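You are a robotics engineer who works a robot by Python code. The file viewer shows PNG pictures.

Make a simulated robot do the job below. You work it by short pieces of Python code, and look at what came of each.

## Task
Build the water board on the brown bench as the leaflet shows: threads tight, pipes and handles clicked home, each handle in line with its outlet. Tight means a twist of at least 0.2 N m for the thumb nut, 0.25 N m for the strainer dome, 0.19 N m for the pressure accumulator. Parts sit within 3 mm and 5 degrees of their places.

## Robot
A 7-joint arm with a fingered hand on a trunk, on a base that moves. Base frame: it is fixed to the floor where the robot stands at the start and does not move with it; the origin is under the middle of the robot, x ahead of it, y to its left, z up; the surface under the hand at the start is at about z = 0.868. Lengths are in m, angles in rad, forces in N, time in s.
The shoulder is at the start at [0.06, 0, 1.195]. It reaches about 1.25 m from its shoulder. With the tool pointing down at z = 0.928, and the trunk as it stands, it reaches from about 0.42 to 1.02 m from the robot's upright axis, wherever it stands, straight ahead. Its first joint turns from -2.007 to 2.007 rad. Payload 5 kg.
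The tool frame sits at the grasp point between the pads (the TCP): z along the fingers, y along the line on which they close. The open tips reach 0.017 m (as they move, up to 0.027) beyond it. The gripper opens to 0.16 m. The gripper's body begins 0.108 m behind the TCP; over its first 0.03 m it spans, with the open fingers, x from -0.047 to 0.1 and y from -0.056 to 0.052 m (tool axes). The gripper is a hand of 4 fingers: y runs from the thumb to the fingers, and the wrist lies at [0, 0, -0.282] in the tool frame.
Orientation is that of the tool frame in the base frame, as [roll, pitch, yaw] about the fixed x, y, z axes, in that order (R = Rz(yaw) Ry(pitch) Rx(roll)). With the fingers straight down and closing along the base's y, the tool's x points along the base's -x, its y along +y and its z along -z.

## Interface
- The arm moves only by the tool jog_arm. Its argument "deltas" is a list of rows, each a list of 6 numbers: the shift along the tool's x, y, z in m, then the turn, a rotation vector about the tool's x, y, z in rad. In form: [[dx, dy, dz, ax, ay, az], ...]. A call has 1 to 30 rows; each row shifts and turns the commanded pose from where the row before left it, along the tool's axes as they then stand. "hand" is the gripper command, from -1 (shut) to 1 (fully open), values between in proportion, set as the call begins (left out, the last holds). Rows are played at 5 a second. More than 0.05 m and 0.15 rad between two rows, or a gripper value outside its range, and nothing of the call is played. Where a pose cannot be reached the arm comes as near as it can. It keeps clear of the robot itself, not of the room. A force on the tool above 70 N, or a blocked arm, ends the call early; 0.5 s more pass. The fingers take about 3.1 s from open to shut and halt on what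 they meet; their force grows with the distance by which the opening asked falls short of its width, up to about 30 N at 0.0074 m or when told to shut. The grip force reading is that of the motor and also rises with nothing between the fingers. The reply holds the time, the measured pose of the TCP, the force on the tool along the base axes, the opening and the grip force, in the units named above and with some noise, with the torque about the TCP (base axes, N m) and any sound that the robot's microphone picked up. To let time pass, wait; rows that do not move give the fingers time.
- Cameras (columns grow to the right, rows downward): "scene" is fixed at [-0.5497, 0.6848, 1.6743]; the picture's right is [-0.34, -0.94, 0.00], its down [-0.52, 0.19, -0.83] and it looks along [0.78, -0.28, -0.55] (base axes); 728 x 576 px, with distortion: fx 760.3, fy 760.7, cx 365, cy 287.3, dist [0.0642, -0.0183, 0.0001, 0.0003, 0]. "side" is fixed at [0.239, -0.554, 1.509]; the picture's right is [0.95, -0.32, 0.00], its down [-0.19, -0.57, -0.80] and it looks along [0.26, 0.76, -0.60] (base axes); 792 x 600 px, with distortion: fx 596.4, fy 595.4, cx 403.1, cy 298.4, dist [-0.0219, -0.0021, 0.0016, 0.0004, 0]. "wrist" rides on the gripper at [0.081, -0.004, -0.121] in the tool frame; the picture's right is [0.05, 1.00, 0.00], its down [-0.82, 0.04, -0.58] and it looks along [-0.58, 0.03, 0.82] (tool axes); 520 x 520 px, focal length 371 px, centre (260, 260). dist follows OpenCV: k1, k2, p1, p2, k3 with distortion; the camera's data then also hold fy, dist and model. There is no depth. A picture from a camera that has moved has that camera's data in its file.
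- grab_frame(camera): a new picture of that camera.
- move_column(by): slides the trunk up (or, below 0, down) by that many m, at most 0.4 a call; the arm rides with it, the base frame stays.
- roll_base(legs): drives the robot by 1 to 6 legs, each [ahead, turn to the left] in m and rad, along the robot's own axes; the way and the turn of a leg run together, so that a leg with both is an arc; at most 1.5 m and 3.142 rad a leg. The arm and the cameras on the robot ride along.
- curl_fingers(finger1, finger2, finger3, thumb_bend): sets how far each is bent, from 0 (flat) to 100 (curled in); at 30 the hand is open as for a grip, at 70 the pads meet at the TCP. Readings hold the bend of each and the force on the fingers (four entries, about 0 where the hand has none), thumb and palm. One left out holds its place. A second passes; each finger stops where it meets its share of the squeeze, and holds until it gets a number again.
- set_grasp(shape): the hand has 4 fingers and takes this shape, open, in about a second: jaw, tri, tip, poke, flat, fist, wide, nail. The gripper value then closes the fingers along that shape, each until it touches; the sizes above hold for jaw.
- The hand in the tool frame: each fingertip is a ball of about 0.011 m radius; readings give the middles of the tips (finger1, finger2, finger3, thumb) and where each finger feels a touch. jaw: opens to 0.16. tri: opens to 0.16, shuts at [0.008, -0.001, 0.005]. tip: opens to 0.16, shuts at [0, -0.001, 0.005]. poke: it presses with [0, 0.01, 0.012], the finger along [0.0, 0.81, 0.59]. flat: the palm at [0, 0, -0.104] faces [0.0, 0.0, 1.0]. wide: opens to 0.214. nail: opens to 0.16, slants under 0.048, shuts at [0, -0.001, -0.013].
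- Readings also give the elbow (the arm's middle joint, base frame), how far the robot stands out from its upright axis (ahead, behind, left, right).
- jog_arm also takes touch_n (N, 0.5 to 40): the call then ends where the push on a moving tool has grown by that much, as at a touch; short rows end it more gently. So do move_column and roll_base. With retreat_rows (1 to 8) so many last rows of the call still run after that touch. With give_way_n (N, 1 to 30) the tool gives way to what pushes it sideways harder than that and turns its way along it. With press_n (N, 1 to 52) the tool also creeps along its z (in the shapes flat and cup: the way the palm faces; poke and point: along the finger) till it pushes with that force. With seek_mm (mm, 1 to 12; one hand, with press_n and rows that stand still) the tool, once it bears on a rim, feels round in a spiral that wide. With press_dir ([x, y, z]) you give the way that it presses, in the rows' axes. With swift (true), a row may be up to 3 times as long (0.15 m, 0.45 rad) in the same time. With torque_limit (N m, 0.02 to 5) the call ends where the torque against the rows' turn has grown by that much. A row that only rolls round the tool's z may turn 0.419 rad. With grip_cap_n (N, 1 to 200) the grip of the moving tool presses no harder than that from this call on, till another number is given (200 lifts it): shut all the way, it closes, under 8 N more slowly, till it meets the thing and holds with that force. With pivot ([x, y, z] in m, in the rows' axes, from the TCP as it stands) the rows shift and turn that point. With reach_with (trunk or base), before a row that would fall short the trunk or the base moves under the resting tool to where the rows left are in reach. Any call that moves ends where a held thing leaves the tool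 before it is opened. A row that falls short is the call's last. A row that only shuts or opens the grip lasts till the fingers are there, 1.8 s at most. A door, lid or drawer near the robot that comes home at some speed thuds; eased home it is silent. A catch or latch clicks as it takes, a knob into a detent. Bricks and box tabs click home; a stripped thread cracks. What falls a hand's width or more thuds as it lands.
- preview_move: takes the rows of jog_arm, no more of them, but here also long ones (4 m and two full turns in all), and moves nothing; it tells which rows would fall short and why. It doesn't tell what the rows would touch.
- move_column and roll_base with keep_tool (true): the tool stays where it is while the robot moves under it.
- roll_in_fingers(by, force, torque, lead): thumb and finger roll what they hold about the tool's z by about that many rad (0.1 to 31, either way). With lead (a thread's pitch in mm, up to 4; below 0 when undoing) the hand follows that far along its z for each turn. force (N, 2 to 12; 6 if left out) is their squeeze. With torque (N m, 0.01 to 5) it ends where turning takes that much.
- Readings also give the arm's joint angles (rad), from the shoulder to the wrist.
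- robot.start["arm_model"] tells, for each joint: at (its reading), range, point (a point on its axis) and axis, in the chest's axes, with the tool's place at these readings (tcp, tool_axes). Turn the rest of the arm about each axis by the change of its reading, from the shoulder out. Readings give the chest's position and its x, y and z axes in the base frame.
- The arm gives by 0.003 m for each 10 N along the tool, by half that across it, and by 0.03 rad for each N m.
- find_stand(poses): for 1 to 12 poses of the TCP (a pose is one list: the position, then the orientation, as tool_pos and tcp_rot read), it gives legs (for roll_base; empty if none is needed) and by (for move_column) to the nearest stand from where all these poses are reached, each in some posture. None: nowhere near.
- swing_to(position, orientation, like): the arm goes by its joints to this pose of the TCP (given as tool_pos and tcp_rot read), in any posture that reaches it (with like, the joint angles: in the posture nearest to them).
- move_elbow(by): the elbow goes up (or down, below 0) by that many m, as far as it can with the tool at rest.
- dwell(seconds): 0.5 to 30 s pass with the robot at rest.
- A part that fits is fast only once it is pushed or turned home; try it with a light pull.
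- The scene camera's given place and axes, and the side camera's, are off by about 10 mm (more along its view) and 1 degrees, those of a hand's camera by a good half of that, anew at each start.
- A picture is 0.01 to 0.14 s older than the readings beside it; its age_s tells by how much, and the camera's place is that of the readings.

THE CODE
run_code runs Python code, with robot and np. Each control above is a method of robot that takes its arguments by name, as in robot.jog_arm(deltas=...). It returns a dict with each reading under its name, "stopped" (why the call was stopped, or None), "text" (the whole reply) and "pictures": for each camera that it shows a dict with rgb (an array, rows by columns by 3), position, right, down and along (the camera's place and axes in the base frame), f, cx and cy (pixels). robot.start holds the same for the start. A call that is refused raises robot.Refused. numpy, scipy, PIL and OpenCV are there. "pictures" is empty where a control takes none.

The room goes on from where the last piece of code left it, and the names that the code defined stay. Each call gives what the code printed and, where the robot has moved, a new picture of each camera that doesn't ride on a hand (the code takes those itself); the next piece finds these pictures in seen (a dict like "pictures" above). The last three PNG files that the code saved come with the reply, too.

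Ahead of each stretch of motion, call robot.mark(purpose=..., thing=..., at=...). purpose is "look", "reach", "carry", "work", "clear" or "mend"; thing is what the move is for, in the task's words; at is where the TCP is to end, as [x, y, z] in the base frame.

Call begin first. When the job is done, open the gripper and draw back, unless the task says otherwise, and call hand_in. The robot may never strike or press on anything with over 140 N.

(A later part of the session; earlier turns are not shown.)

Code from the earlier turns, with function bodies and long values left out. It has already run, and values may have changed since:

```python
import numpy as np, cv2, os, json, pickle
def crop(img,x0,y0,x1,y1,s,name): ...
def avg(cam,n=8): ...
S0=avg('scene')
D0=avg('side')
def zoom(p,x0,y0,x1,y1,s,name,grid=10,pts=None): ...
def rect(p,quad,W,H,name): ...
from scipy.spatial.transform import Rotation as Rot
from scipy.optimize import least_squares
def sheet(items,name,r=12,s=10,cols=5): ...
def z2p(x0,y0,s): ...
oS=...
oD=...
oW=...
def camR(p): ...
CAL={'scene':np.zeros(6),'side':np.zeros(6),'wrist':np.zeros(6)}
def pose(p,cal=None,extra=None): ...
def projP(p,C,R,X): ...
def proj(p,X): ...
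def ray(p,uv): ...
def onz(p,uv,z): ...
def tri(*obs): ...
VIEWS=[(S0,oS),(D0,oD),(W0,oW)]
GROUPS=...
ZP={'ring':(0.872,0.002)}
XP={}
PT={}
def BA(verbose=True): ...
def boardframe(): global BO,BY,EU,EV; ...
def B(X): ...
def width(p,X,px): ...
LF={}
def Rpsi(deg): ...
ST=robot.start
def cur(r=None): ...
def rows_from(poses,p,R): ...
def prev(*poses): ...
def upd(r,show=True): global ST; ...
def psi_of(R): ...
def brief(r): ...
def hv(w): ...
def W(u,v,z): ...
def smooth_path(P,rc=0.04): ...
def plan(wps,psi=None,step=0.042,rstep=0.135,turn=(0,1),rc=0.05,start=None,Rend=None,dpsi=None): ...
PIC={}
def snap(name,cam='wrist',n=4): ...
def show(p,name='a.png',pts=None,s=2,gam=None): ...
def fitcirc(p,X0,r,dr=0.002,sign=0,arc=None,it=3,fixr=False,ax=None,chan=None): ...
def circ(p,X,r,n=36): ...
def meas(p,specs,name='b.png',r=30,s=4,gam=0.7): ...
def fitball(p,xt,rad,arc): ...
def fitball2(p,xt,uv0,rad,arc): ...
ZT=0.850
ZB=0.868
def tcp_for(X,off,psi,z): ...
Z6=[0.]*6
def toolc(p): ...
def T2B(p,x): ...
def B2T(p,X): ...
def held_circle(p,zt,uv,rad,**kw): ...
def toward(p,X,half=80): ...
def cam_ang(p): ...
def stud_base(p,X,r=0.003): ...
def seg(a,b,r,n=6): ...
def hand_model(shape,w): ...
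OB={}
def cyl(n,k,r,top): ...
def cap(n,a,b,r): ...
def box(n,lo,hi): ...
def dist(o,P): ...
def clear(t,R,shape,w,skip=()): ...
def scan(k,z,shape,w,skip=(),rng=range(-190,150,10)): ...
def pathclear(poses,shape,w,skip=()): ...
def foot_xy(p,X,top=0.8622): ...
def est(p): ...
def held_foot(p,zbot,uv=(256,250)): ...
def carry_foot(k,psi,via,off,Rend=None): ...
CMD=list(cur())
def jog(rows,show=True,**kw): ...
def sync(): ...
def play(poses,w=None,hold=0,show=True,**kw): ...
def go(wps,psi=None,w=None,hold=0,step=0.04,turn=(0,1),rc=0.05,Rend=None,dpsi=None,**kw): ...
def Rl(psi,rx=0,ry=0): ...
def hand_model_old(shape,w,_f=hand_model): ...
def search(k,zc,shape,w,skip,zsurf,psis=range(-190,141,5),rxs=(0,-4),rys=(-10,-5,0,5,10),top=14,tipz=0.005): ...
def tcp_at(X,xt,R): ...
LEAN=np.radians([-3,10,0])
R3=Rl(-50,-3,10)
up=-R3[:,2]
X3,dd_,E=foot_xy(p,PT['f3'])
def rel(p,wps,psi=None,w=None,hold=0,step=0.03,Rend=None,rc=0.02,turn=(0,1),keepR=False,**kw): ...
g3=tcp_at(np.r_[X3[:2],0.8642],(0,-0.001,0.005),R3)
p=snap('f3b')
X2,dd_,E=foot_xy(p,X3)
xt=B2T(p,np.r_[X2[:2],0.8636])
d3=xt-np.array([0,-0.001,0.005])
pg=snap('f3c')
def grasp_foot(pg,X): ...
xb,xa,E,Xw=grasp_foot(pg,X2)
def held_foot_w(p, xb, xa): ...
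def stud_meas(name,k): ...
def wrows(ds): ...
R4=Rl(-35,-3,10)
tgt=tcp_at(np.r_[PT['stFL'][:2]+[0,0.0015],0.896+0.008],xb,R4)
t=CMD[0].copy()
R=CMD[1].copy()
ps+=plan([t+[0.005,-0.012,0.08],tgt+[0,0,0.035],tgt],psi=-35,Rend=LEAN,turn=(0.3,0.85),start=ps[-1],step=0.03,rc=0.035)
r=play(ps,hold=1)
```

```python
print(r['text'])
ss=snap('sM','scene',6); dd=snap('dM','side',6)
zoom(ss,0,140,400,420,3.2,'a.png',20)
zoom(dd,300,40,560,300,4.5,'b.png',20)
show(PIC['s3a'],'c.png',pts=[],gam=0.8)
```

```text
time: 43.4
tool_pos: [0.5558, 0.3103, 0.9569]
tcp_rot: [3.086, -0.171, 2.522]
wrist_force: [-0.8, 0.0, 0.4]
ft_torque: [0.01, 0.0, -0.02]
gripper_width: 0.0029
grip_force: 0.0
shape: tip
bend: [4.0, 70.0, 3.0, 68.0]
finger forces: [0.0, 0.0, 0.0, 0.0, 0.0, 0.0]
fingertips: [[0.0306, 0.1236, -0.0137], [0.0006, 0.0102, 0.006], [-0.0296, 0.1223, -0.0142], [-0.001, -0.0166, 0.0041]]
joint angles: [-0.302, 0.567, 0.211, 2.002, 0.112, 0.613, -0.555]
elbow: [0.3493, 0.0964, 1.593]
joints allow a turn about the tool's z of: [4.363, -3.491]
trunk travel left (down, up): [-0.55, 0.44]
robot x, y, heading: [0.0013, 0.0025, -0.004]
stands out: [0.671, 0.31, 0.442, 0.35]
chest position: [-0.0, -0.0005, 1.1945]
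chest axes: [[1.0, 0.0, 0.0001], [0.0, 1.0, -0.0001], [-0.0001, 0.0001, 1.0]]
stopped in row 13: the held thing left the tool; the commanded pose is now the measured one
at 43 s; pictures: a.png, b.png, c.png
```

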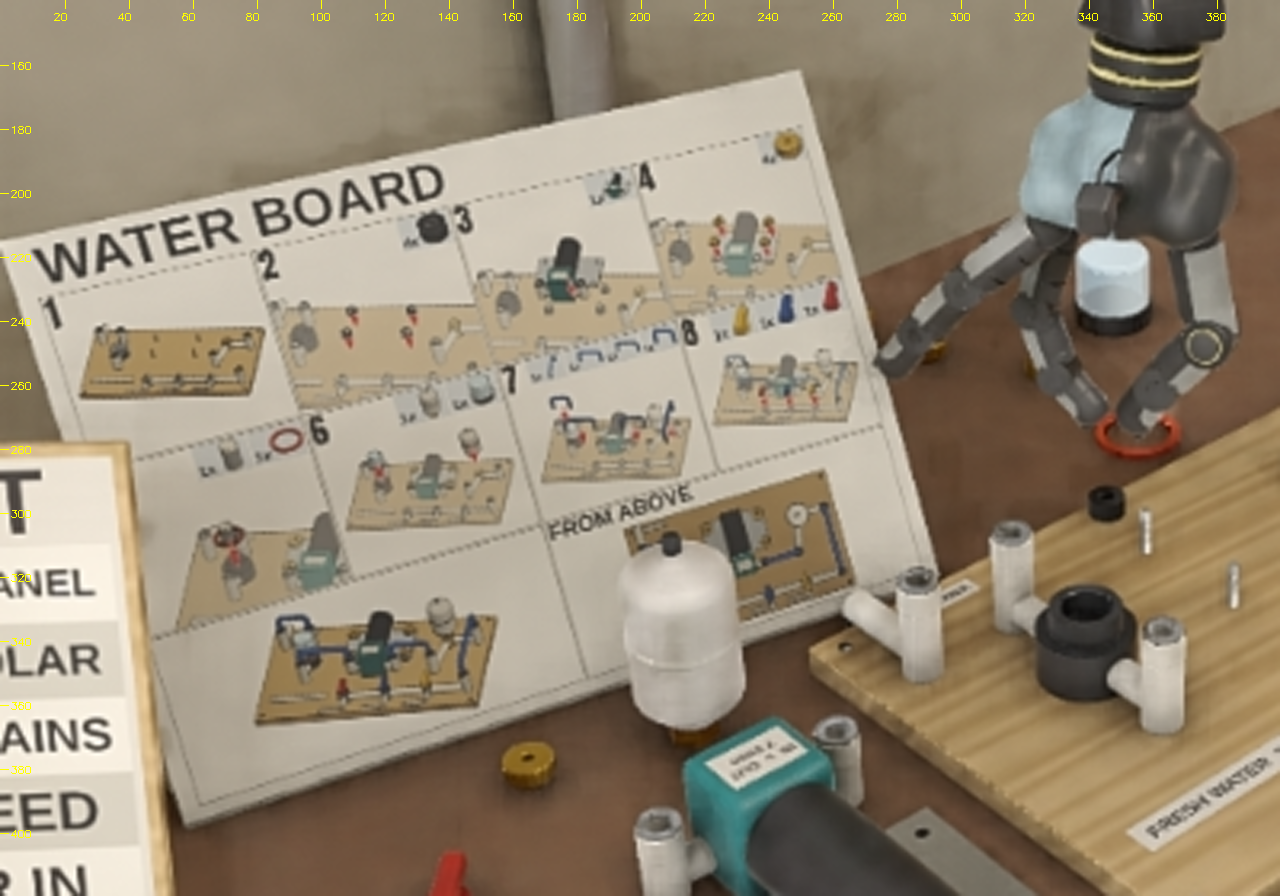

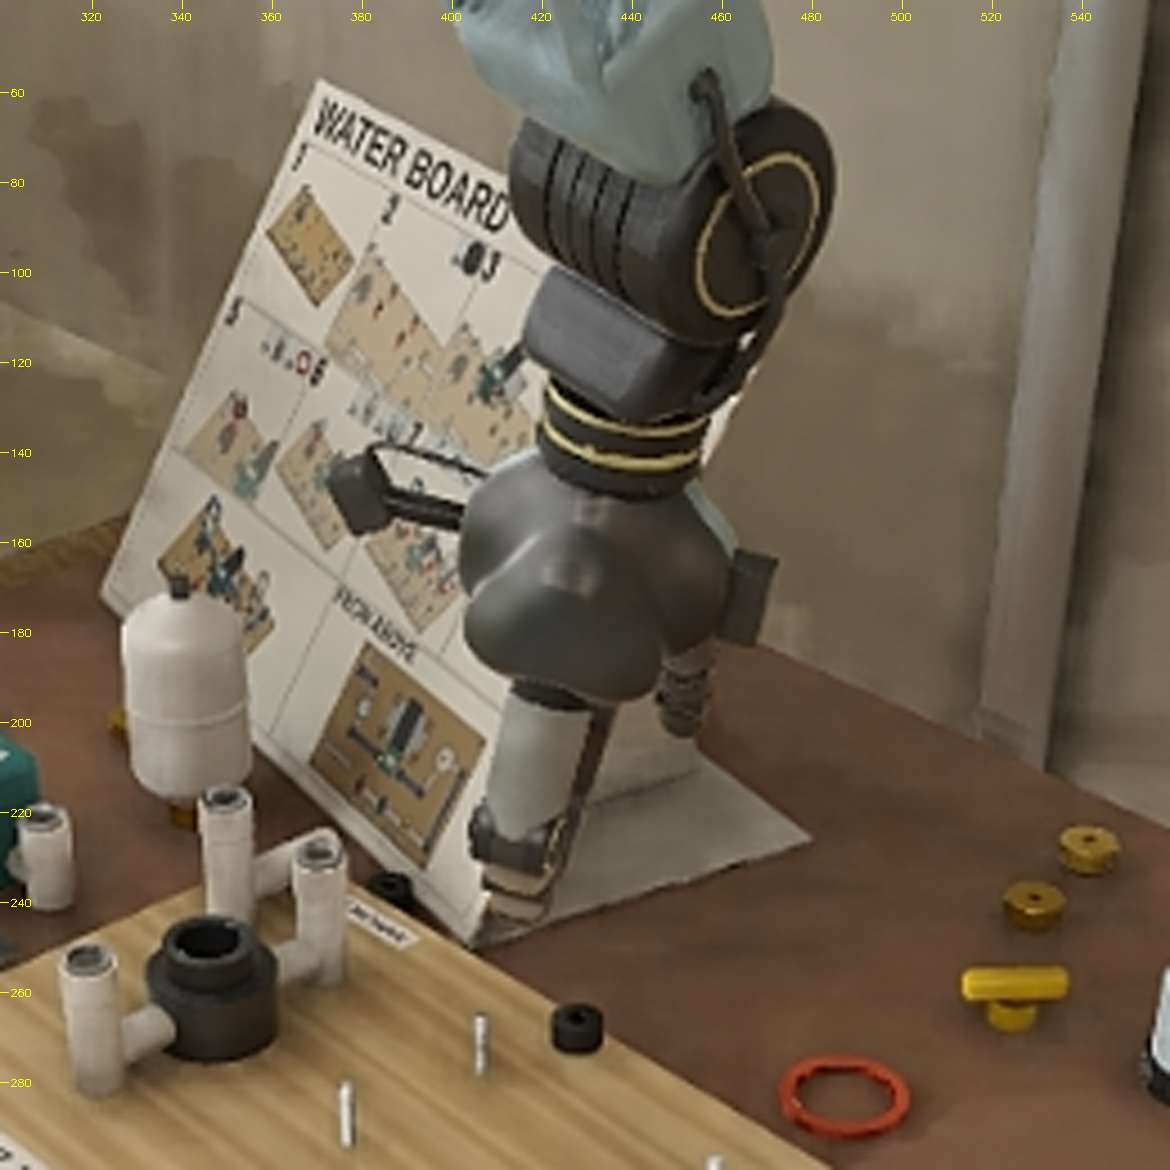

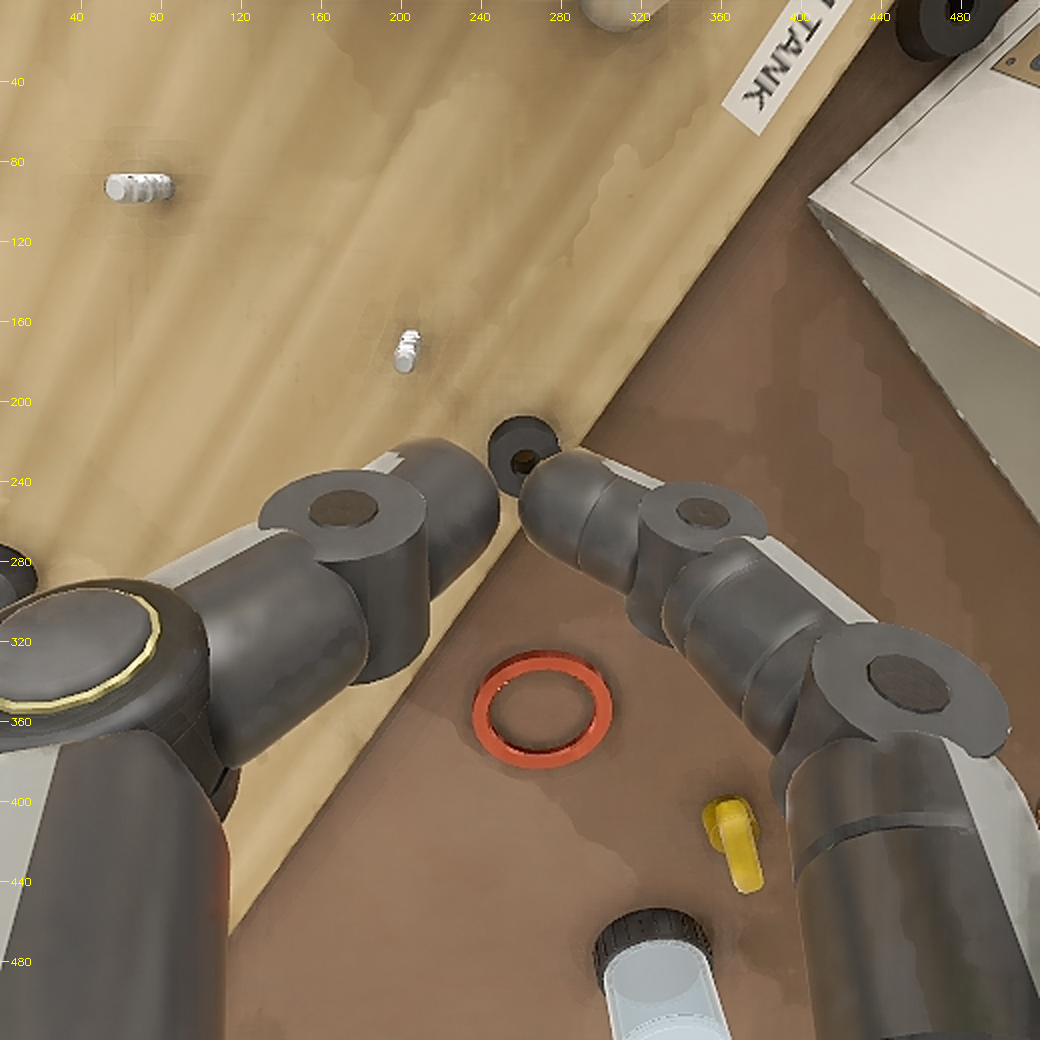

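```python
s_=z2p(0,140,3.2); d_=z2p(300,40,4.5); p=PIC['s3a']
print('BL',B(onz(ss,s_(187,826),ZT)),B(onz(dd,d_(100,594),ZT)),B(tri((ss,s_(187,826)),(dd,d_(100,594)))))
print('BR',B(onz(dd,d_(470,948),ZT)),B(onz(p,(404,102),ZT)))
print('backR',B(onz(dd,d_(812,838),ZT+0.002)),'orig',B(onz(D0,(511,213),ZT+0.002)))
print('TR',B(onz(ss,s_(800,70),1.1135)),'TL',B(onz(dd,d_(318,78),1.1135)))
print('f1',B(onz(dd,d_(391,882),0.862)),B(onz(p,(480,6),0.862)))
X3=onz(p,(262.3,230.5),ZB+0.012); print('f3',X3,B(X3),B(onz(dd,d_(577,1015),ZB+0.012)))
for k,X in LF.items(): print(k,np.round(B(X)))
t,R=cur(); print([B(t+R@np.array(x)) for x in ST['fingertips']])
zoom(D0,430,120,540,260,8,'a.png',10)
zoom(S0,20,300,160,400,8,'b.png',10)
```

```text
BL [-565.6319  265.8049  850.    ] [-575.0922  266.4627  850.    ] [-567.0877  260.9863  854.2963]
BR [-159.7427  172.7719  850.    ] [-160.2908  177.3394  850.    ]
backR [-118.2316  357.6429  852.    ] orig [-108.7525  450.701   852.    ]
TR [-124.8144  318.0086 1113.5   ] TL [-537.7501  408.6738 1113.5   ]
f1 [-212.5006  171.2197  862.    ] [-213.4334  174.9867  862.    ]
f3 [0.5754 0.3076 0.88  ] [-56.8009 142.4023 880.    ] [-56.6237 140.0345 880.    ]
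TL [-526.  409. 1114.]
TR [-106.  412. 1113.]
BR [-105.  264.  853.]
BL [-524.  262.  850.]
[array([-153.0805,  217.0241,  982.354 ]), array([-73.8373, 133.8023, 951.6572]), array([-101.4653,  246.441 ,  972.5307]), array([-58.6062, 111.612 , 951.787 ])]
at 43 s; pictures: a.png, b.png
```

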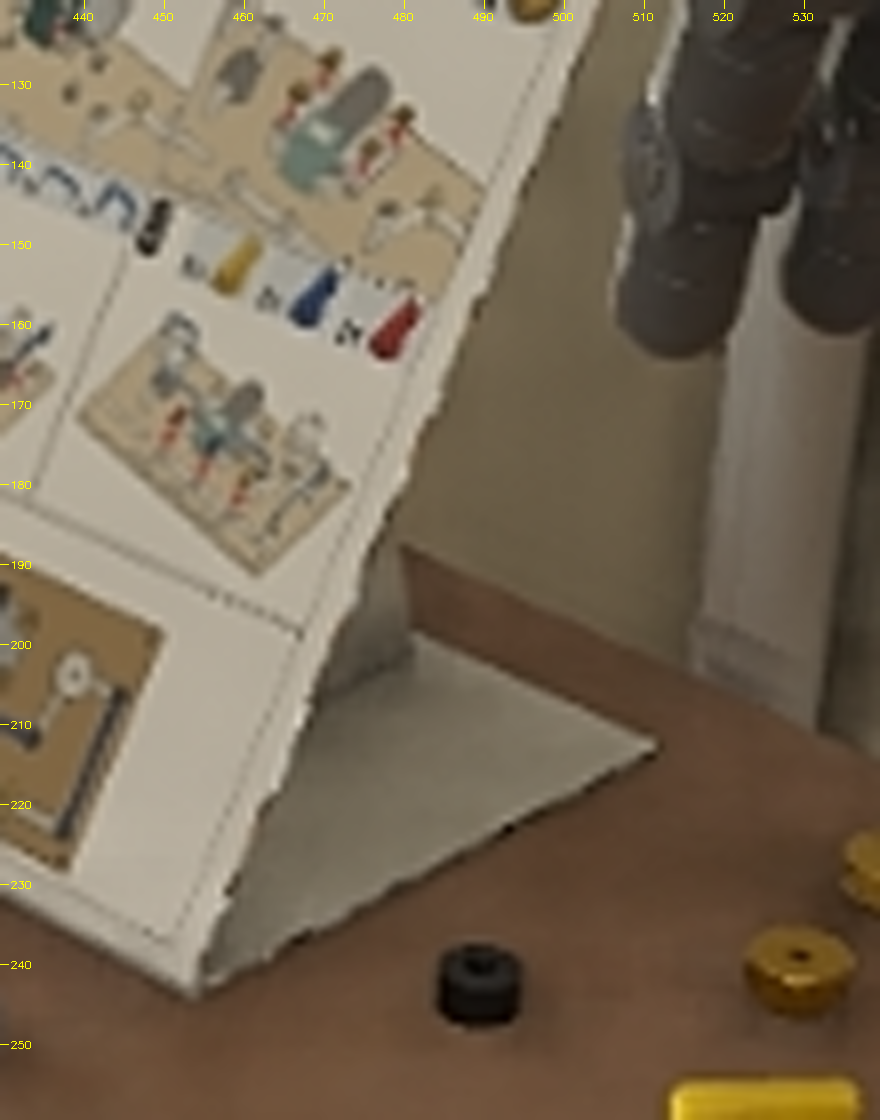

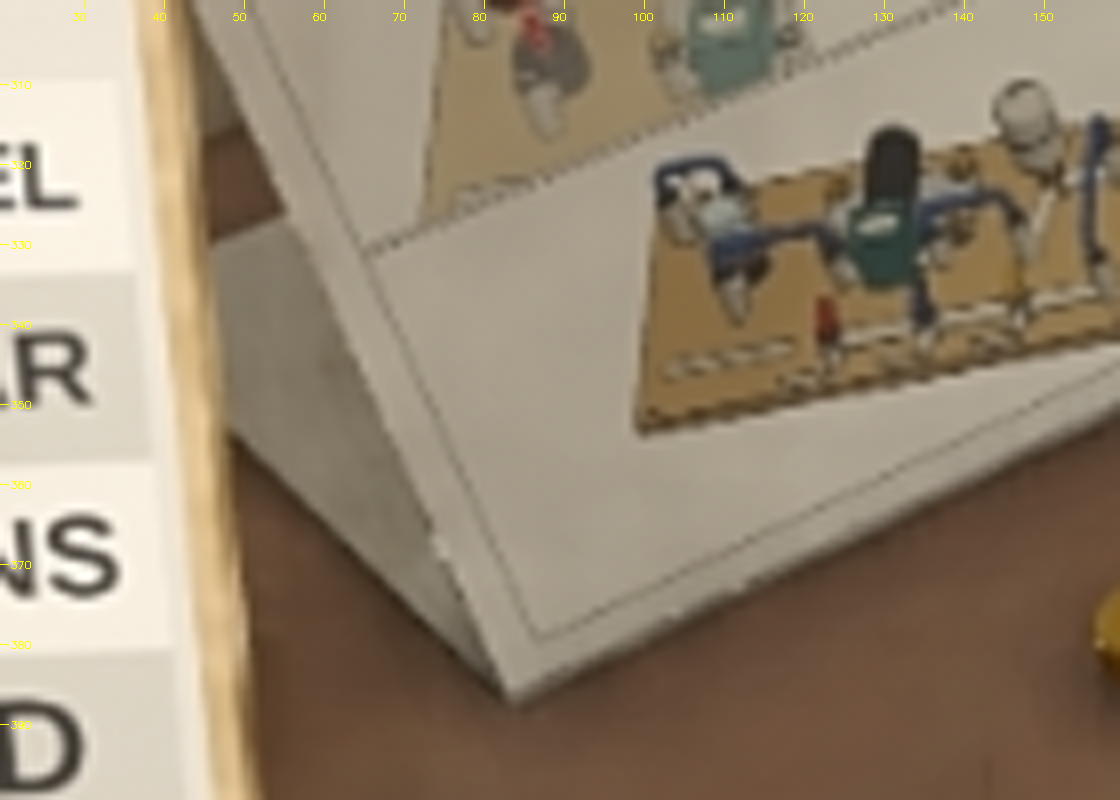

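```python
LEAF=dict(BR=np.array([-160.,174.]),yaw=np.radians(-12.5))
_dist0=dist
def dist(o,P):
    if o[0] in('leaf','leafb'):
        c_,s_=np.cos(LEAF['yaw']),np.sin(LEAF['yaw']); d=P[:,:2]-LEAF['BR']
        Q=np.c_[d@[c_,s_]-105,d@[-s_,c_]+263,P[:,2]]
        return _dist0(('leaf',),Q) if o[0]=='leaf' else _dist0(('box',np.array([-526,263,840.]),np.array([-105,452,853.])),Q)
    return _dist0(o,P)
OB['leafbase']=('leafb',)
PT['f1']=W(-213,173,0.862); cyl('f1','f1',11,862)
PT['f3']=W(-56.7,141,0.880); cyl('f3','f3',11,880)
def hand_model(shape,w):
    # shape may end in '+' : idle fingers only in their raised place (empty hand)
    S=hand_model_old(shape.rstrip('+'),w)
    if shape=='tip+':
        keep=np.ones(len(S),bool); keep[34:44]=False; keep[54:64]=False; S=S[keep]
        S[24:34]=seg((-30,38,-105),(-30,125,-14),13,10); S[34:44]=seg((30,38,-105),(30,125,-14),13,10)
    return S
def safe(ps,shape,w,skip=(),m=4):
    c_=pathclear(ps,shape,w,skip); print('clearance',c_)
    if c_[0]<m: raise RuntimeError('path too close: %s'%(c_,))
    return ps
print(hand_model('tip+',0.036)[22:46])
sync()
for ps_ in range(-160,-80,10): print(ps_,clear(W(-56.7,141,0.886),Rpsi(ps_),'tip',0.036,('f3','board')),clear(np.r_[PT['stFL'][:2],0.886],Rpsi(ps_),'tip',0.036,('f3','stFL','board')))
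t=CMD[0]
tgt=tcp_for(PT['f3'],(0,-0.001),-125,0.925)
ps=plan([t+EU*0.012+EV*0.0+[0,0,0.0],tgt+[0,0,0.02],tgt],psi=-125,start=tuple(CMD),turn=(0,0.8),rc=0.01)
print(pathclear(ps,'tip+',0.036),len(ps))
```

```text
[[   0.      -35.       -7.2      14.    ]
 [   0.      -31.        4.       14.    ]
 [ -30.       38.     -105.       13.    ]
 [ -30.       47.6667  -94.8889   13.    ]
 [ -30.       57.3333  -84.7778   13.    ]
 [ -30.       67.      -74.6667   13.    ]
 [ -30.       76.6667  -64.5556   13.    ]
 [ -30.       86.3333  -54.4444   13.    ]
 [ -30.       96.      -44.3333   13.    ]
 [ -30.      105.6667  -34.2222   13.    ]
 [ -30.      115.3333  -24.1111   13.    ]
 [ -30.      125.      -14.       13.    ]
 [  30.       38.     -105.       13.    ]
 [  30.       47.6667  -94.8889   13.    ]
 [  30.       57.3333  -84.7778   13.    ]
 [  30.       67.      -74.6667   13.    ]
 [  30.       76.6667  -64.5556   13.    ]
 [  30.       86.3333  -54.4444   13.    ]
 [  30.       96.      -44.3333   13.    ]
 [  30.      105.6667  -34.2222   13.    ]
 [  30.      115.3333  -24.1111   13.    ]
 [  30.      125.      -14.       13.    ]
 [ -25.      -30.     -128.       28.    ]
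 [ -25.      -30.     -160.       28.    ]]
-160 (-4.6, 'stFR') (6.7, 'stFR_f')
-150 (11.1, 'stFR_f') (3.3, 'stFR_f')
-140 (12.0, 'ring') (-6.0, 'stFR')
-130 (12.0, 'ring') (9.3, 'stFR_f')
-120 (13.0, 'ring') (22.6, 'ring')
-110 (9.8, 'stFL') (27.9, 'ring')
-100 (4.0, 'stFL') (24.9, 'ring')
-90 (-0.9, 'stFL') (21.8, 'ring')
(3.0, 'leaflet') 15
at 43 s; pictures: none, as the robot has not moved
```

```python
print(clear(*CMD,'tip+',0.036))
ps=plan([t+EU*0.03-EV*0.03+[0,0,0.003],tgt+EU*0.01+[0,0,0.02],tgt],psi=-120,start=tuple(CMD),turn=(0.08,0.8),rc=0.03)
print([clear(*q,'tip+',0.036) for q in ps])
safe(ps,'tip+',0.036,m=8)
robot.mark(purpose='mend',thing='rubber foot',at=np.r_[tgt[:2],0.886].tolist())
r=play(ps,w=0.036,hold=2)
p=snap('f3d'); X3,dd_,E=foot_xy(p,PT['f3'],top=0.880); print(X3,dd_,(X3-PT['f3'])*1000,toolc(p)[0])
show(p,gam=0.8,pts=E)
```

```text
(12.6, 'leaflet')
[(14.0, 'leaflet'), (14.0, 'leaflet'), (23.5, 'leaflet'), (38.2, 'leaflet'), (47.6, 'stFL'), (46.0, 'stFL'), (42.5, 'stFL'), (39.4, 'stFL'), (37.0, 'stFL'), (35.1, 'stFL'), (33.6, 'stFL'), (32.8, 'stFL'), (32.7, 'stFL'), (25.2, 'stFL')]
clearance (12.8, 'leaflet')
t 46.8 p [0.5767 0.3049 0.9265] psi -119.9 z [ 0.0006 -0.0061 -1.    ] F [0.3, -0.5, 0.2] T [0.02, -0.01, -0.01] w 0.0336 g 0.1 stop: None
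   extra {'mean force': [0.53, -0.14, 0.3], "joints allow a turn about the tool's z of": [2.793, -5.061]}
   meas-cmd [ 1.8 -1.4  1.5] [-0.0036 -0.005  -0.0018]
   err mm [ 1.8 -1.4  1.5] rows 14
[0.5767 0.3071 0.88  ] [0.4 0.7] [2.5961 0.1815 0.    ] [0.577  0.3048 0.9249]
at 47 s; pictures: scene, side, a.png
```

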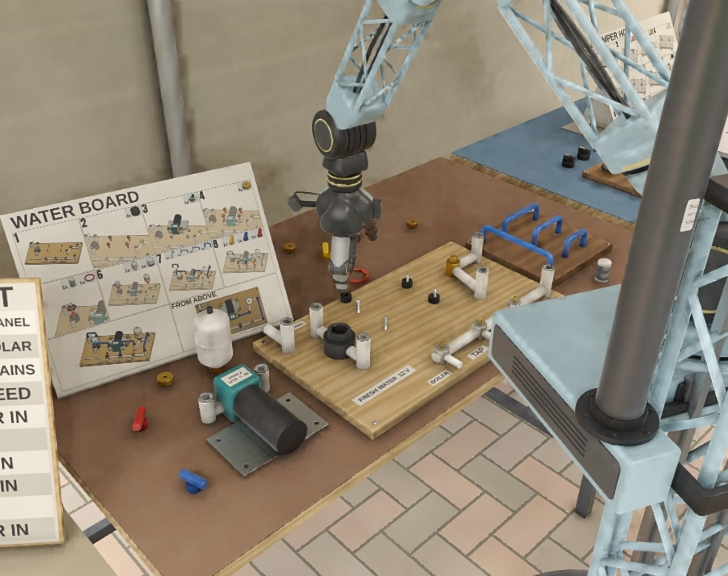

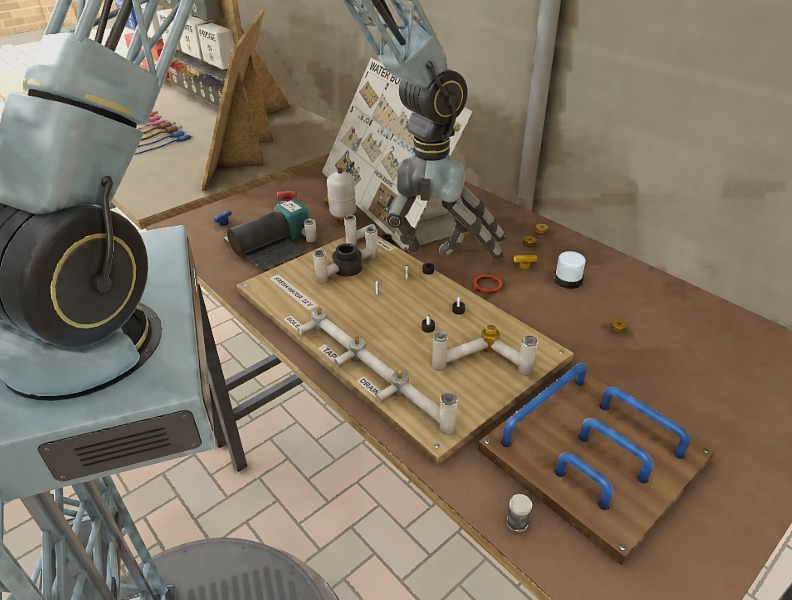

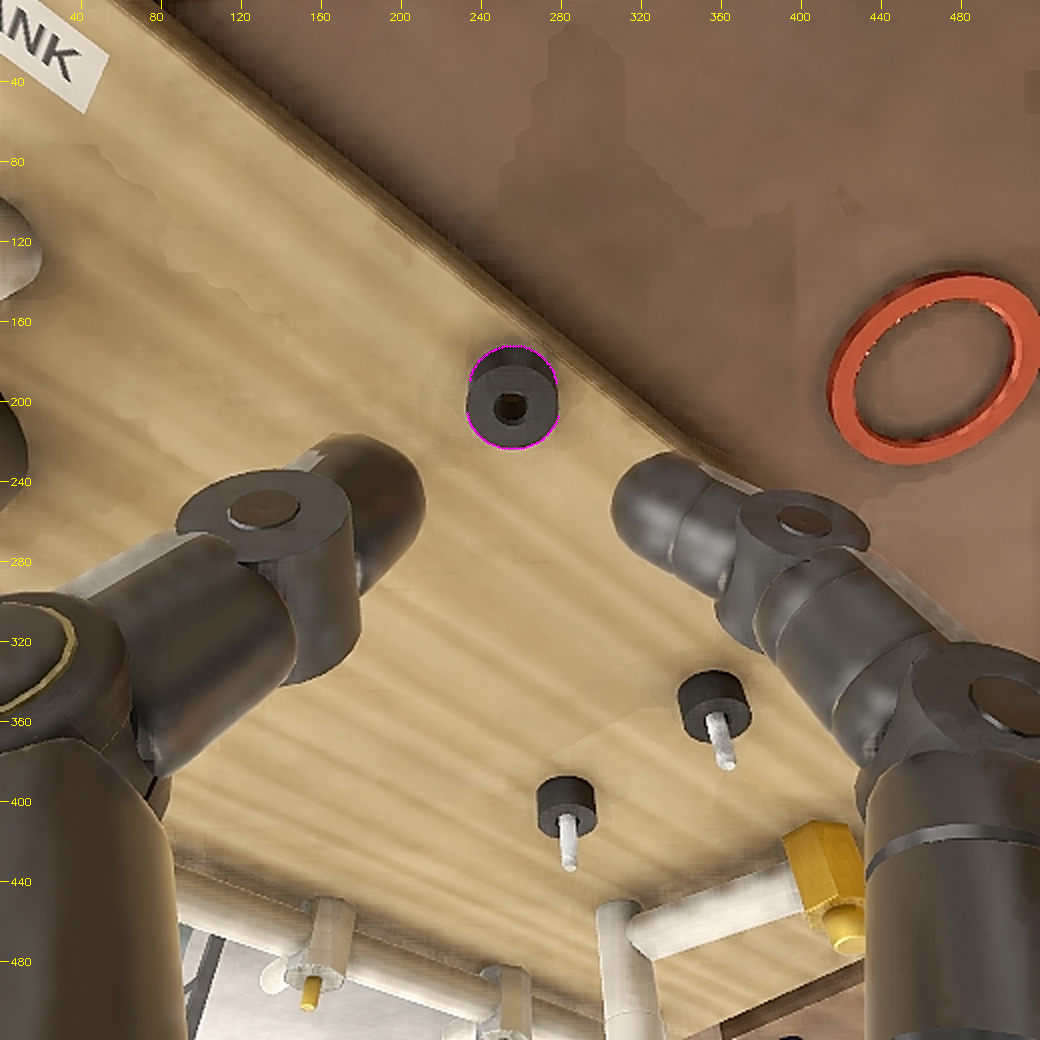

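```python
for o in (oS,oD,oW):
    for k in ('f1','f3'):
        if k in o: o[k+'o']=o.pop(k)
GROUPS[1]=['f1o','f2','f3o','f4']
PT['f1o']=np.array([0.5903,0.4602,0.8624]); PT['f3o']=np.array([0.735,0.3745,0.8624])
cand={'s1a':dict(stNR=(139.8,82.2),n4=(162,480.5)),
 's1d':dict(stFR=(208.5,156.5),stNR=(106.5,6.5),tee=(14.5,204.5),n4=(145.5,407),dome=(309.5,426.5),f3o=(507,302.5)),
 'f2a':dict(f2=(254.8,201.5),f1o=(365.5,223.5),f3o=(144.5,351.5),n3=(87,409.5),n2=(122.5,450)),
 'f3a':dict(f3o=(262.5,205.7),n3=(333.3,331)),
 's3a':dict(stFL=(201.5,181),stNL=(57,93.5),ring=(270.8,355)),
 'f3d':dict(stFR=(363.5,381.5),stNR=(284.5,432),v2=(154,502),tee=(423,468),ring=(469,184))}
its=[(v+k,PIC[v],uv,[proj(PIC[v],PT[k])]) for v,o in cand.items() for k,uv in o.items()]
sheet(its,'a.png',r=14,s=7,cols=6)
```

```text
at 47 s; pictures: a.png
```

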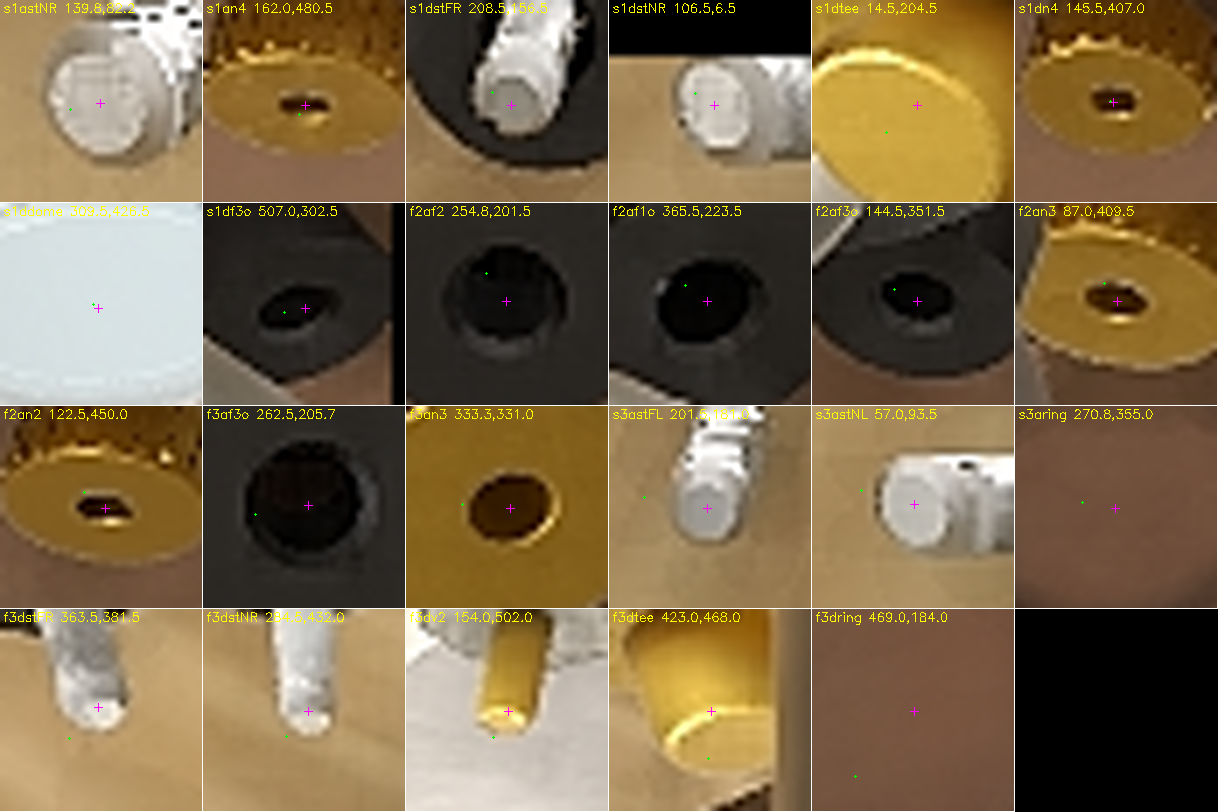

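```python
cand['s1d'].update(tee=(10.5,208.7),f3o=(505.7,302.7),stFR=(208.2,156.2)); cand['s1d'].pop('dome')
cand['f3d'].update(stFR=(363.7,382.5),stNR=(284.5,433.2),v2=(153.3,503),tee=(425.3,472.3))
for v in ('s3a','f3d'):
    q=PIC[v]; X,rr,res,E=fitcirc(q,onz(q,cand[v]['ring'],0.854),0.0275,dr=0.003,chan=(-1,1,0),arc=np.array(toward(q,PT['ring'],85))+180); print(X,rr,res)
    X,rr,res,E=fitcirc(q,onz(q,cand[v]['ring'],0.854),0.0215,dr=0.003,chan=(1,-1,0),arc=np.array(toward(q,PT['ring'],85))); print(X,rr,res)
    cand[v].pop('ring')
for v,o in cand.items(): VIEWS.append((PIC[v],o))
import inspect
SIG_EX=np.r_[[0.0009]*3,[0.002]*3]
def BA(verbose=True):
    from scipy.sparse import lil_matrix
    names=sorted({k for _,o in VIEWS for k in o})
    gi={k:i for i,g in enumerate(GROUPS) for k in g}
    names=[k for k in names if sum(k in o for _,o in VIEWS)>1 or k in gi or k in ZP or k in XP]
    for k in names:
        if k not in PT:
            ob=[(p,o[k]) for p,o in VIEWS if k in o]
            PT[k]=tri(*ob) if len(ob)>1 else onz(*ob[0],0.89)
    idx={k:i for i,k in enumerate(names)}
    wv=[i for i,(p,o) in enumerate(VIEWS) if p['cam']=='wrist']
    x0=np.r_[CAL['scene'],CAL['side'],CAL['wrist'],np.concatenate([VIEWS[i][0].get('extra',np.zeros(6)) for i in wv]),np.concatenate([PT[k] for k in names])]
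    o0=18+6*len(wv)
    pre=[([k for k in o if k in idx]) for p,o in VIEWS]
    RR=[camR(p) for p,o in VIEWS]; OO=[np.array([o[k] for k in ks]) for (p,o),ks in zip(VIEWS,pre)]; II=[[idx[k] for k in ks] for ks in pre]
    def f(x,rep=False):
        cal={'scene':x[:6],'side':x[6:12],'wrist':x[12:18]}; P=x[o0:].reshape(-1,3); r=[]
        for i,(p,o) in enumerate(VIEWS):
            ex=x[18+6*wv.index(i):24+6*wv.index(i)] if i in wv else np.zeros(6)
            c=cal[p['cam']]+ex
            e=projP(p,p['position']+RR[i]@c[:3],RR[i]@cv2.Rodrigues(c[3:])[0],P[II[i]])-OO[i]
            r.append(e.ravel()/(0.3 if p['cam']!='wrist' else 0.5))
            if i in wv: r.append(ex/SIG_EX)
            if rep: print(p['cam'],i,'rms %.2f'%np.sqrt((e**2).mean()),np.round(ex*1000,1),[(k,np.round(v,1).tolist()) for k,v in zip(pre[i],e) if np.abs(v).max()>0.9])
        r.append(x[:6]/[.007,.007,.012,.012,.012,.012]); r.append(x[6:12]/[.007,.007,.012,.012,.012,.012]); r.append(x[12:18]/[.004,.004,.006,.007,.007,.007])
        for g in GROUPS:
            z=np.array([P[idx[k],2] for k in g if k in idx])
            if len(z)>1: r.append((z-z.mean())/0.0001)
        for k,(z,s) in ZP.items():
            if k in idx: r.append([(P[idx[k],2]-z)/s])
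        for k,(X,s) in XP.items():
            if k in idx: r.append((P[idx[k]]-X)/s)
        return np.concatenate(r)
    s=least_squares(f,x0,x_scale=0.001,loss='soft_l1',f_scale=2.0,max_nfev=25); x=s.x
    CAL.update(scene=x[:6],side=x[6:12],wrist=x[12:18])
    for j,i in enumerate(wv): VIEWS[i][0]['extra']=x[18+6*j:24+6*j]
    for k in names: PT[k]=x[o0+3*idx[k]:o0+3*idx[k]+3]
    if verbose: f(x,True); print(CAL)
old={k:v.copy() for k,v in PT.items()}
BA()
for k in ['stFL','stNL','stFR','stNR','sAccIn','sStrOut','v1','n2','n1','f4','bFR']: print(k,PT[k],np.round((PT[k]-old[k])*1000,1))
```

```text
[0.6759 0.2524 0.854 ] 0.028038129353259892 0.00014310442857107426
[0.6758 0.2522 0.854 ] 0.020396896068431553 9.990385340416172e-05
[0.6753 0.2521 0.854 ] 0.027438527444090588 0.00010541759054670183
[0.675  0.2525 0.854 ] 0.02022600293496594 0.0001525274447964093
scene 0 rms 0.22 [0. 0. 0. 0. 0. 0.] []
side 1 rms 0.15 [0. 0. 0. 0. 0. 0.] []
wrist 2 rms 0.19 [ 0.5 -0.1 -0.4  1.4  0.2  0.1] []
wrist 3 rms 0.12 [ 0.9 -0.3 -0.2 -0.3  0.4  0.2] []
wrist 4 rms 0.06 [ 0.4  0.7  0.1 -0.8  0.5 -0.4] []
wrist 5 rms 0.15 [ 0.5 -0.2  0.  -0.2  0.8 -0.2] []
wrist 6 rms 0.16 [-0.3 -0.1  0.3  0.7 -0.3  1. ] []
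wrist 7 rms 0.04 [-0.8  0.2  0.1 -0.2 -0.7  0. ] []
wrist 8 rms 0.15 [-1.  -0.6 -0.1  0.5 -0.9  0.2] []
wrist 9 rms 0.20 [-0.4  0.3  0.2 -0.6  0.2 -0.4] []
{'scene': array([-0.0033,  0.0029, -0.0174,  0.0085,  0.014 , -0.0001]), 'side': array([-0.0023,  0.001 , -0.0094, -0.0091, -0.0054,  0.0025]), 'wrist': array([-0.0003, -0.0035,  0.0076,  0.0047,  0.0033,  0.0065])}
stFL [0.5289 0.2977 0.8957] [ 1.7  1.7 -0.2]
stNL [0.4624 0.2691 0.8957] [ 1.1  1.1 -0.2]
stFR [0.5813 0.1764 0.8957] [ 1.3  0.8 -0.2]
stNR [0.515  0.1482 0.8957] [ 1.1  0.9 -0.2]
sAccIn [0.4995 0.0596 0.9288] [ 0.4  0.9 -0.3]
sStrOut [0.3782 0.3427 0.9287] [ 1.3  1.8 -0.3]
v1 [0.3469 0.2126 0.906 ] [ 0.8  1.7 -0.5]
n2 [0.863  0.386  0.8653] [2.3 0.9 0.1]
n1 [0.4648 0.6591 0.8653] [2.4 2.2 0.1]
f4 [ 0.7596 -0.0386  0.8622] [ 0.4  0.1 -0.2]
bFR [0.6949 0.0253 0.8686] [ 0.6  0.3 -0.3]
at 47 s; pictures: none, as the robot has not moved
```

```python
boardframe()
p=PIC['f3d']; X3,dd_,E=foot_xy(p,X3,top=0.880); PT['f3']=X3; print(X3,toolc(p)[0])
g=tcp_for(X3,(0,-0.001),-120,ZB+0.0195)
r=rel(p,[g+[0,0,0.018],g],psi=-120,step=0.02,hold=1)
p=snap('f3e'); X3,dd_,E=foot_xy(p,X3,top=0.880); xt=B2T(p,X3); zc=(toolc(p)[0][2]+cur()[0][2])/2; print(xt,zc)
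d3=np.r_[xt[0],xt[1]+0.001,zc-(ZB+0.0183)]; print(d3)
zoom(p,130,160,390,360,4,'a.png',20,E)
```

```text
[0.5752 0.3067 0.88  ] [0.5765 0.3045 0.925 ]
t 47.9 p [0.5758 0.3055 0.8864] psi -120.4 z [ 0.002   0.0023 -1.    ] F [-0.8, -0.1, 1.0] T [-0.03, 0.04, -0.02] w 0.034 g 0.0 stop: None
   extra {'touch': [None, None, None, [-0.0075, -0.0341, 0.019]], "joints allow a turn about the tool's z of": [2.967, -5.061]}
   meas-cmd [ 0.9 -2.3 -0.7] [-0.0022  0.001   0.0054]
   err mm [-0.3 -0.7 -1.1]
[-0.0009 -0.0016  0.0077] 0.8870299870913243
[-0.0009 -0.0006  0.0007]
at 48 s; pictures: scene, side, a.png
```

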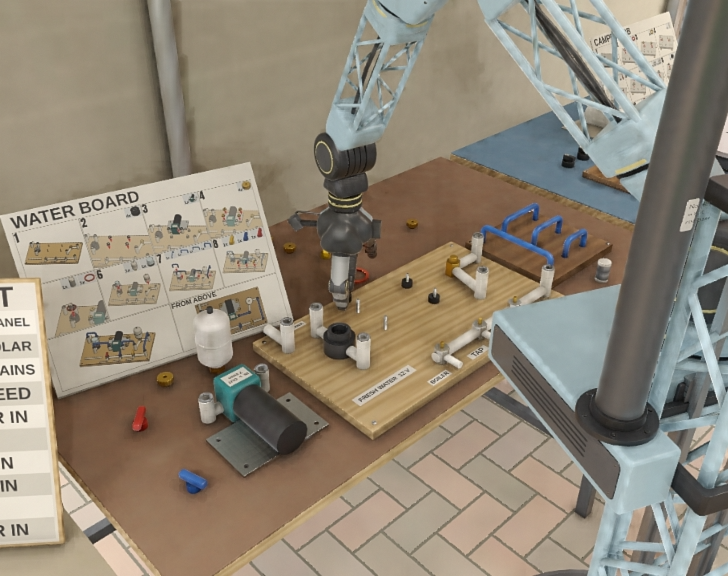

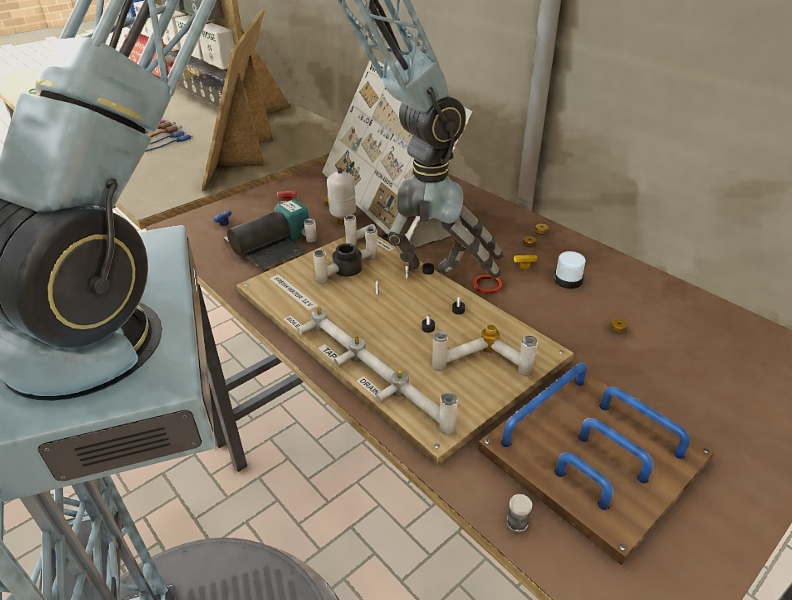

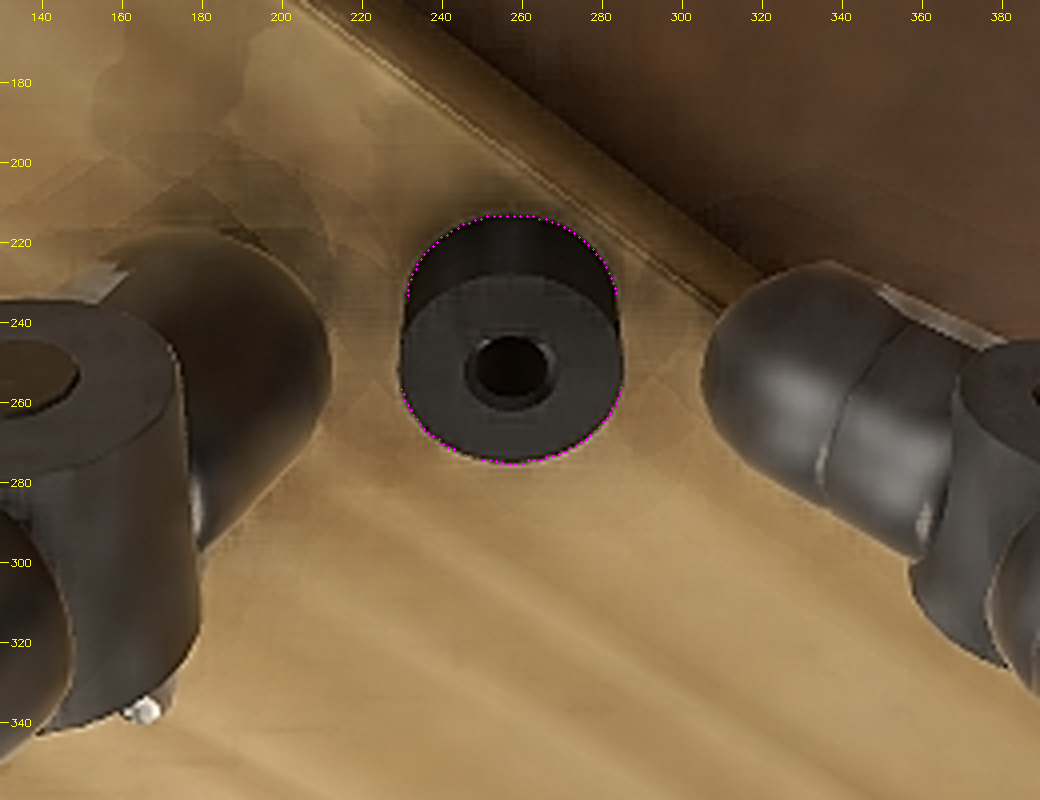

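```python
def grasp_foot(pg,X,zs):
    X0=np.r_[X[:2],zs+0.012]; C,_=pose(pg); a=np.degrees(np.arctan2(C[1]-X[1],C[0]-X[0]))
    X1,_,_,E1=fitcirc(pg,X0,0.011,dr=0.003,arc=(a+135,a+225),chan=(1,0,0),fixr=True,it=4)
    X2,_,_,E2=fitcirc(pg,X1-[0,0,0.012],0.011,dr=0.002,arc=(a-70,a+70),chan=(1,0,0),fixr=True,it=4)
    return B2T(pg,X2),B2T(pg,X1),np.r_[E1,E2],X2
def stud_meas(name,k):
    p=snap(name); Hb,Ha,E=held_foot_w(p,xb,xa)
    Xb,res,E2=stud_base(p,PT[k],0.0028); dw=np.r_[Xb[:2],0.896]-Hb
    print('held tilt mm',np.round((Ha-Hb)*1000,1),'moved',np.round((B2T(p,Hb)-xb)*1000,1),'stud',Xb,(Xb-PT[k])[:2]*1000,'res %.2f'%(res*1000),'delta world',np.round(dw*1000,1))
    zoom(p,160,140,360,320,5,'a.png',20,np.r_[E,E2]); return dw
r=jog([Z6]*5,hand=-1,grip_cap_n=6); print(r['finger forces'])
pg=snap('f3f'); xb,xa,E,Xw=grasp_foot(pg,X3,ZB); print(xb,xa)
OB.pop('f3')
tgt=tcp_at(np.r_[PT['stFL'][:2],0.896+0.008],xb,Rpsi(-120))
t=CMD[0].copy()
ps=plan([np.r_[t[:2],0.932],np.r_[tgt[:2],0.932],tgt],psi=-120,start=tuple(CMD),step=0.02,rc=0.02)
safe(ps,'tip',0.02,skip=('stFL','board'))
robot.mark(purpose='carry',thing='rubber foot',at=(tgt-[0,0,0.036]).tolist())
r=play(ps,hold=1)
dw=stud_meas('s3b','stFL')
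```

```text
t 50.1 p [0.5759 0.3057 0.8862] psi -120.4 z [ 0.0038  0.0013 -1.    ] F [0.9, 0.8, -0.1] T [-0.02, -0.01, -0.01] w 0.0166 g 6.4 stop: None
   extra {'mean force': [-0.15, -0.02, 0.25], 'touch': [None, [-0.0005, 0.0091, 0.0069], None, [0.0, -0.0108, 0.0071]], "joints allow a turn about the tool's z of": [2.967, -5.061]}
   meas-cmd [ 0.7 -1.5 -0.8] [-0.0036  0.0008  0.0041]
[0.0, 5.4, 0.0, 0.0, 5.2, 0.1]
[-0.0013 -0.0016  0.0195] [-0.0012 -0.0016  0.0075]
clearance (16.0, 'ring')
t 51.8 p [0.5306 0.2993 0.9236] psi -120.0 z [-0.0046 -0.0008 -1.    ] F [0.2, -0.1, 0.0] T [-0.01, -0.03, 0.06] w 0.0166 g 5.7 stop: None
   extra {'touch': [None, [0.0002, 0.0092, 0.0055], None, [0.0008, -0.0114, 0.0075]], "joints allow a turn about the tool's z of": [2.967, -5.061]}
   meas-cmd [-0.4  1.3  0.1] [ 0.0036 -0.003  -0.0008]
   err mm [-0.4  1.3  0.1] rows 6
held tilt mm [ 0.1  0.2 12. ] moved [-0.  0.  0.] stud [0.5298 0.298  0.868 ] [0.8561 0.3553] res 0.09 delta world [ 0.4  0.6 -7.6]
at 52 s; pictures: scene, side, a.png
```

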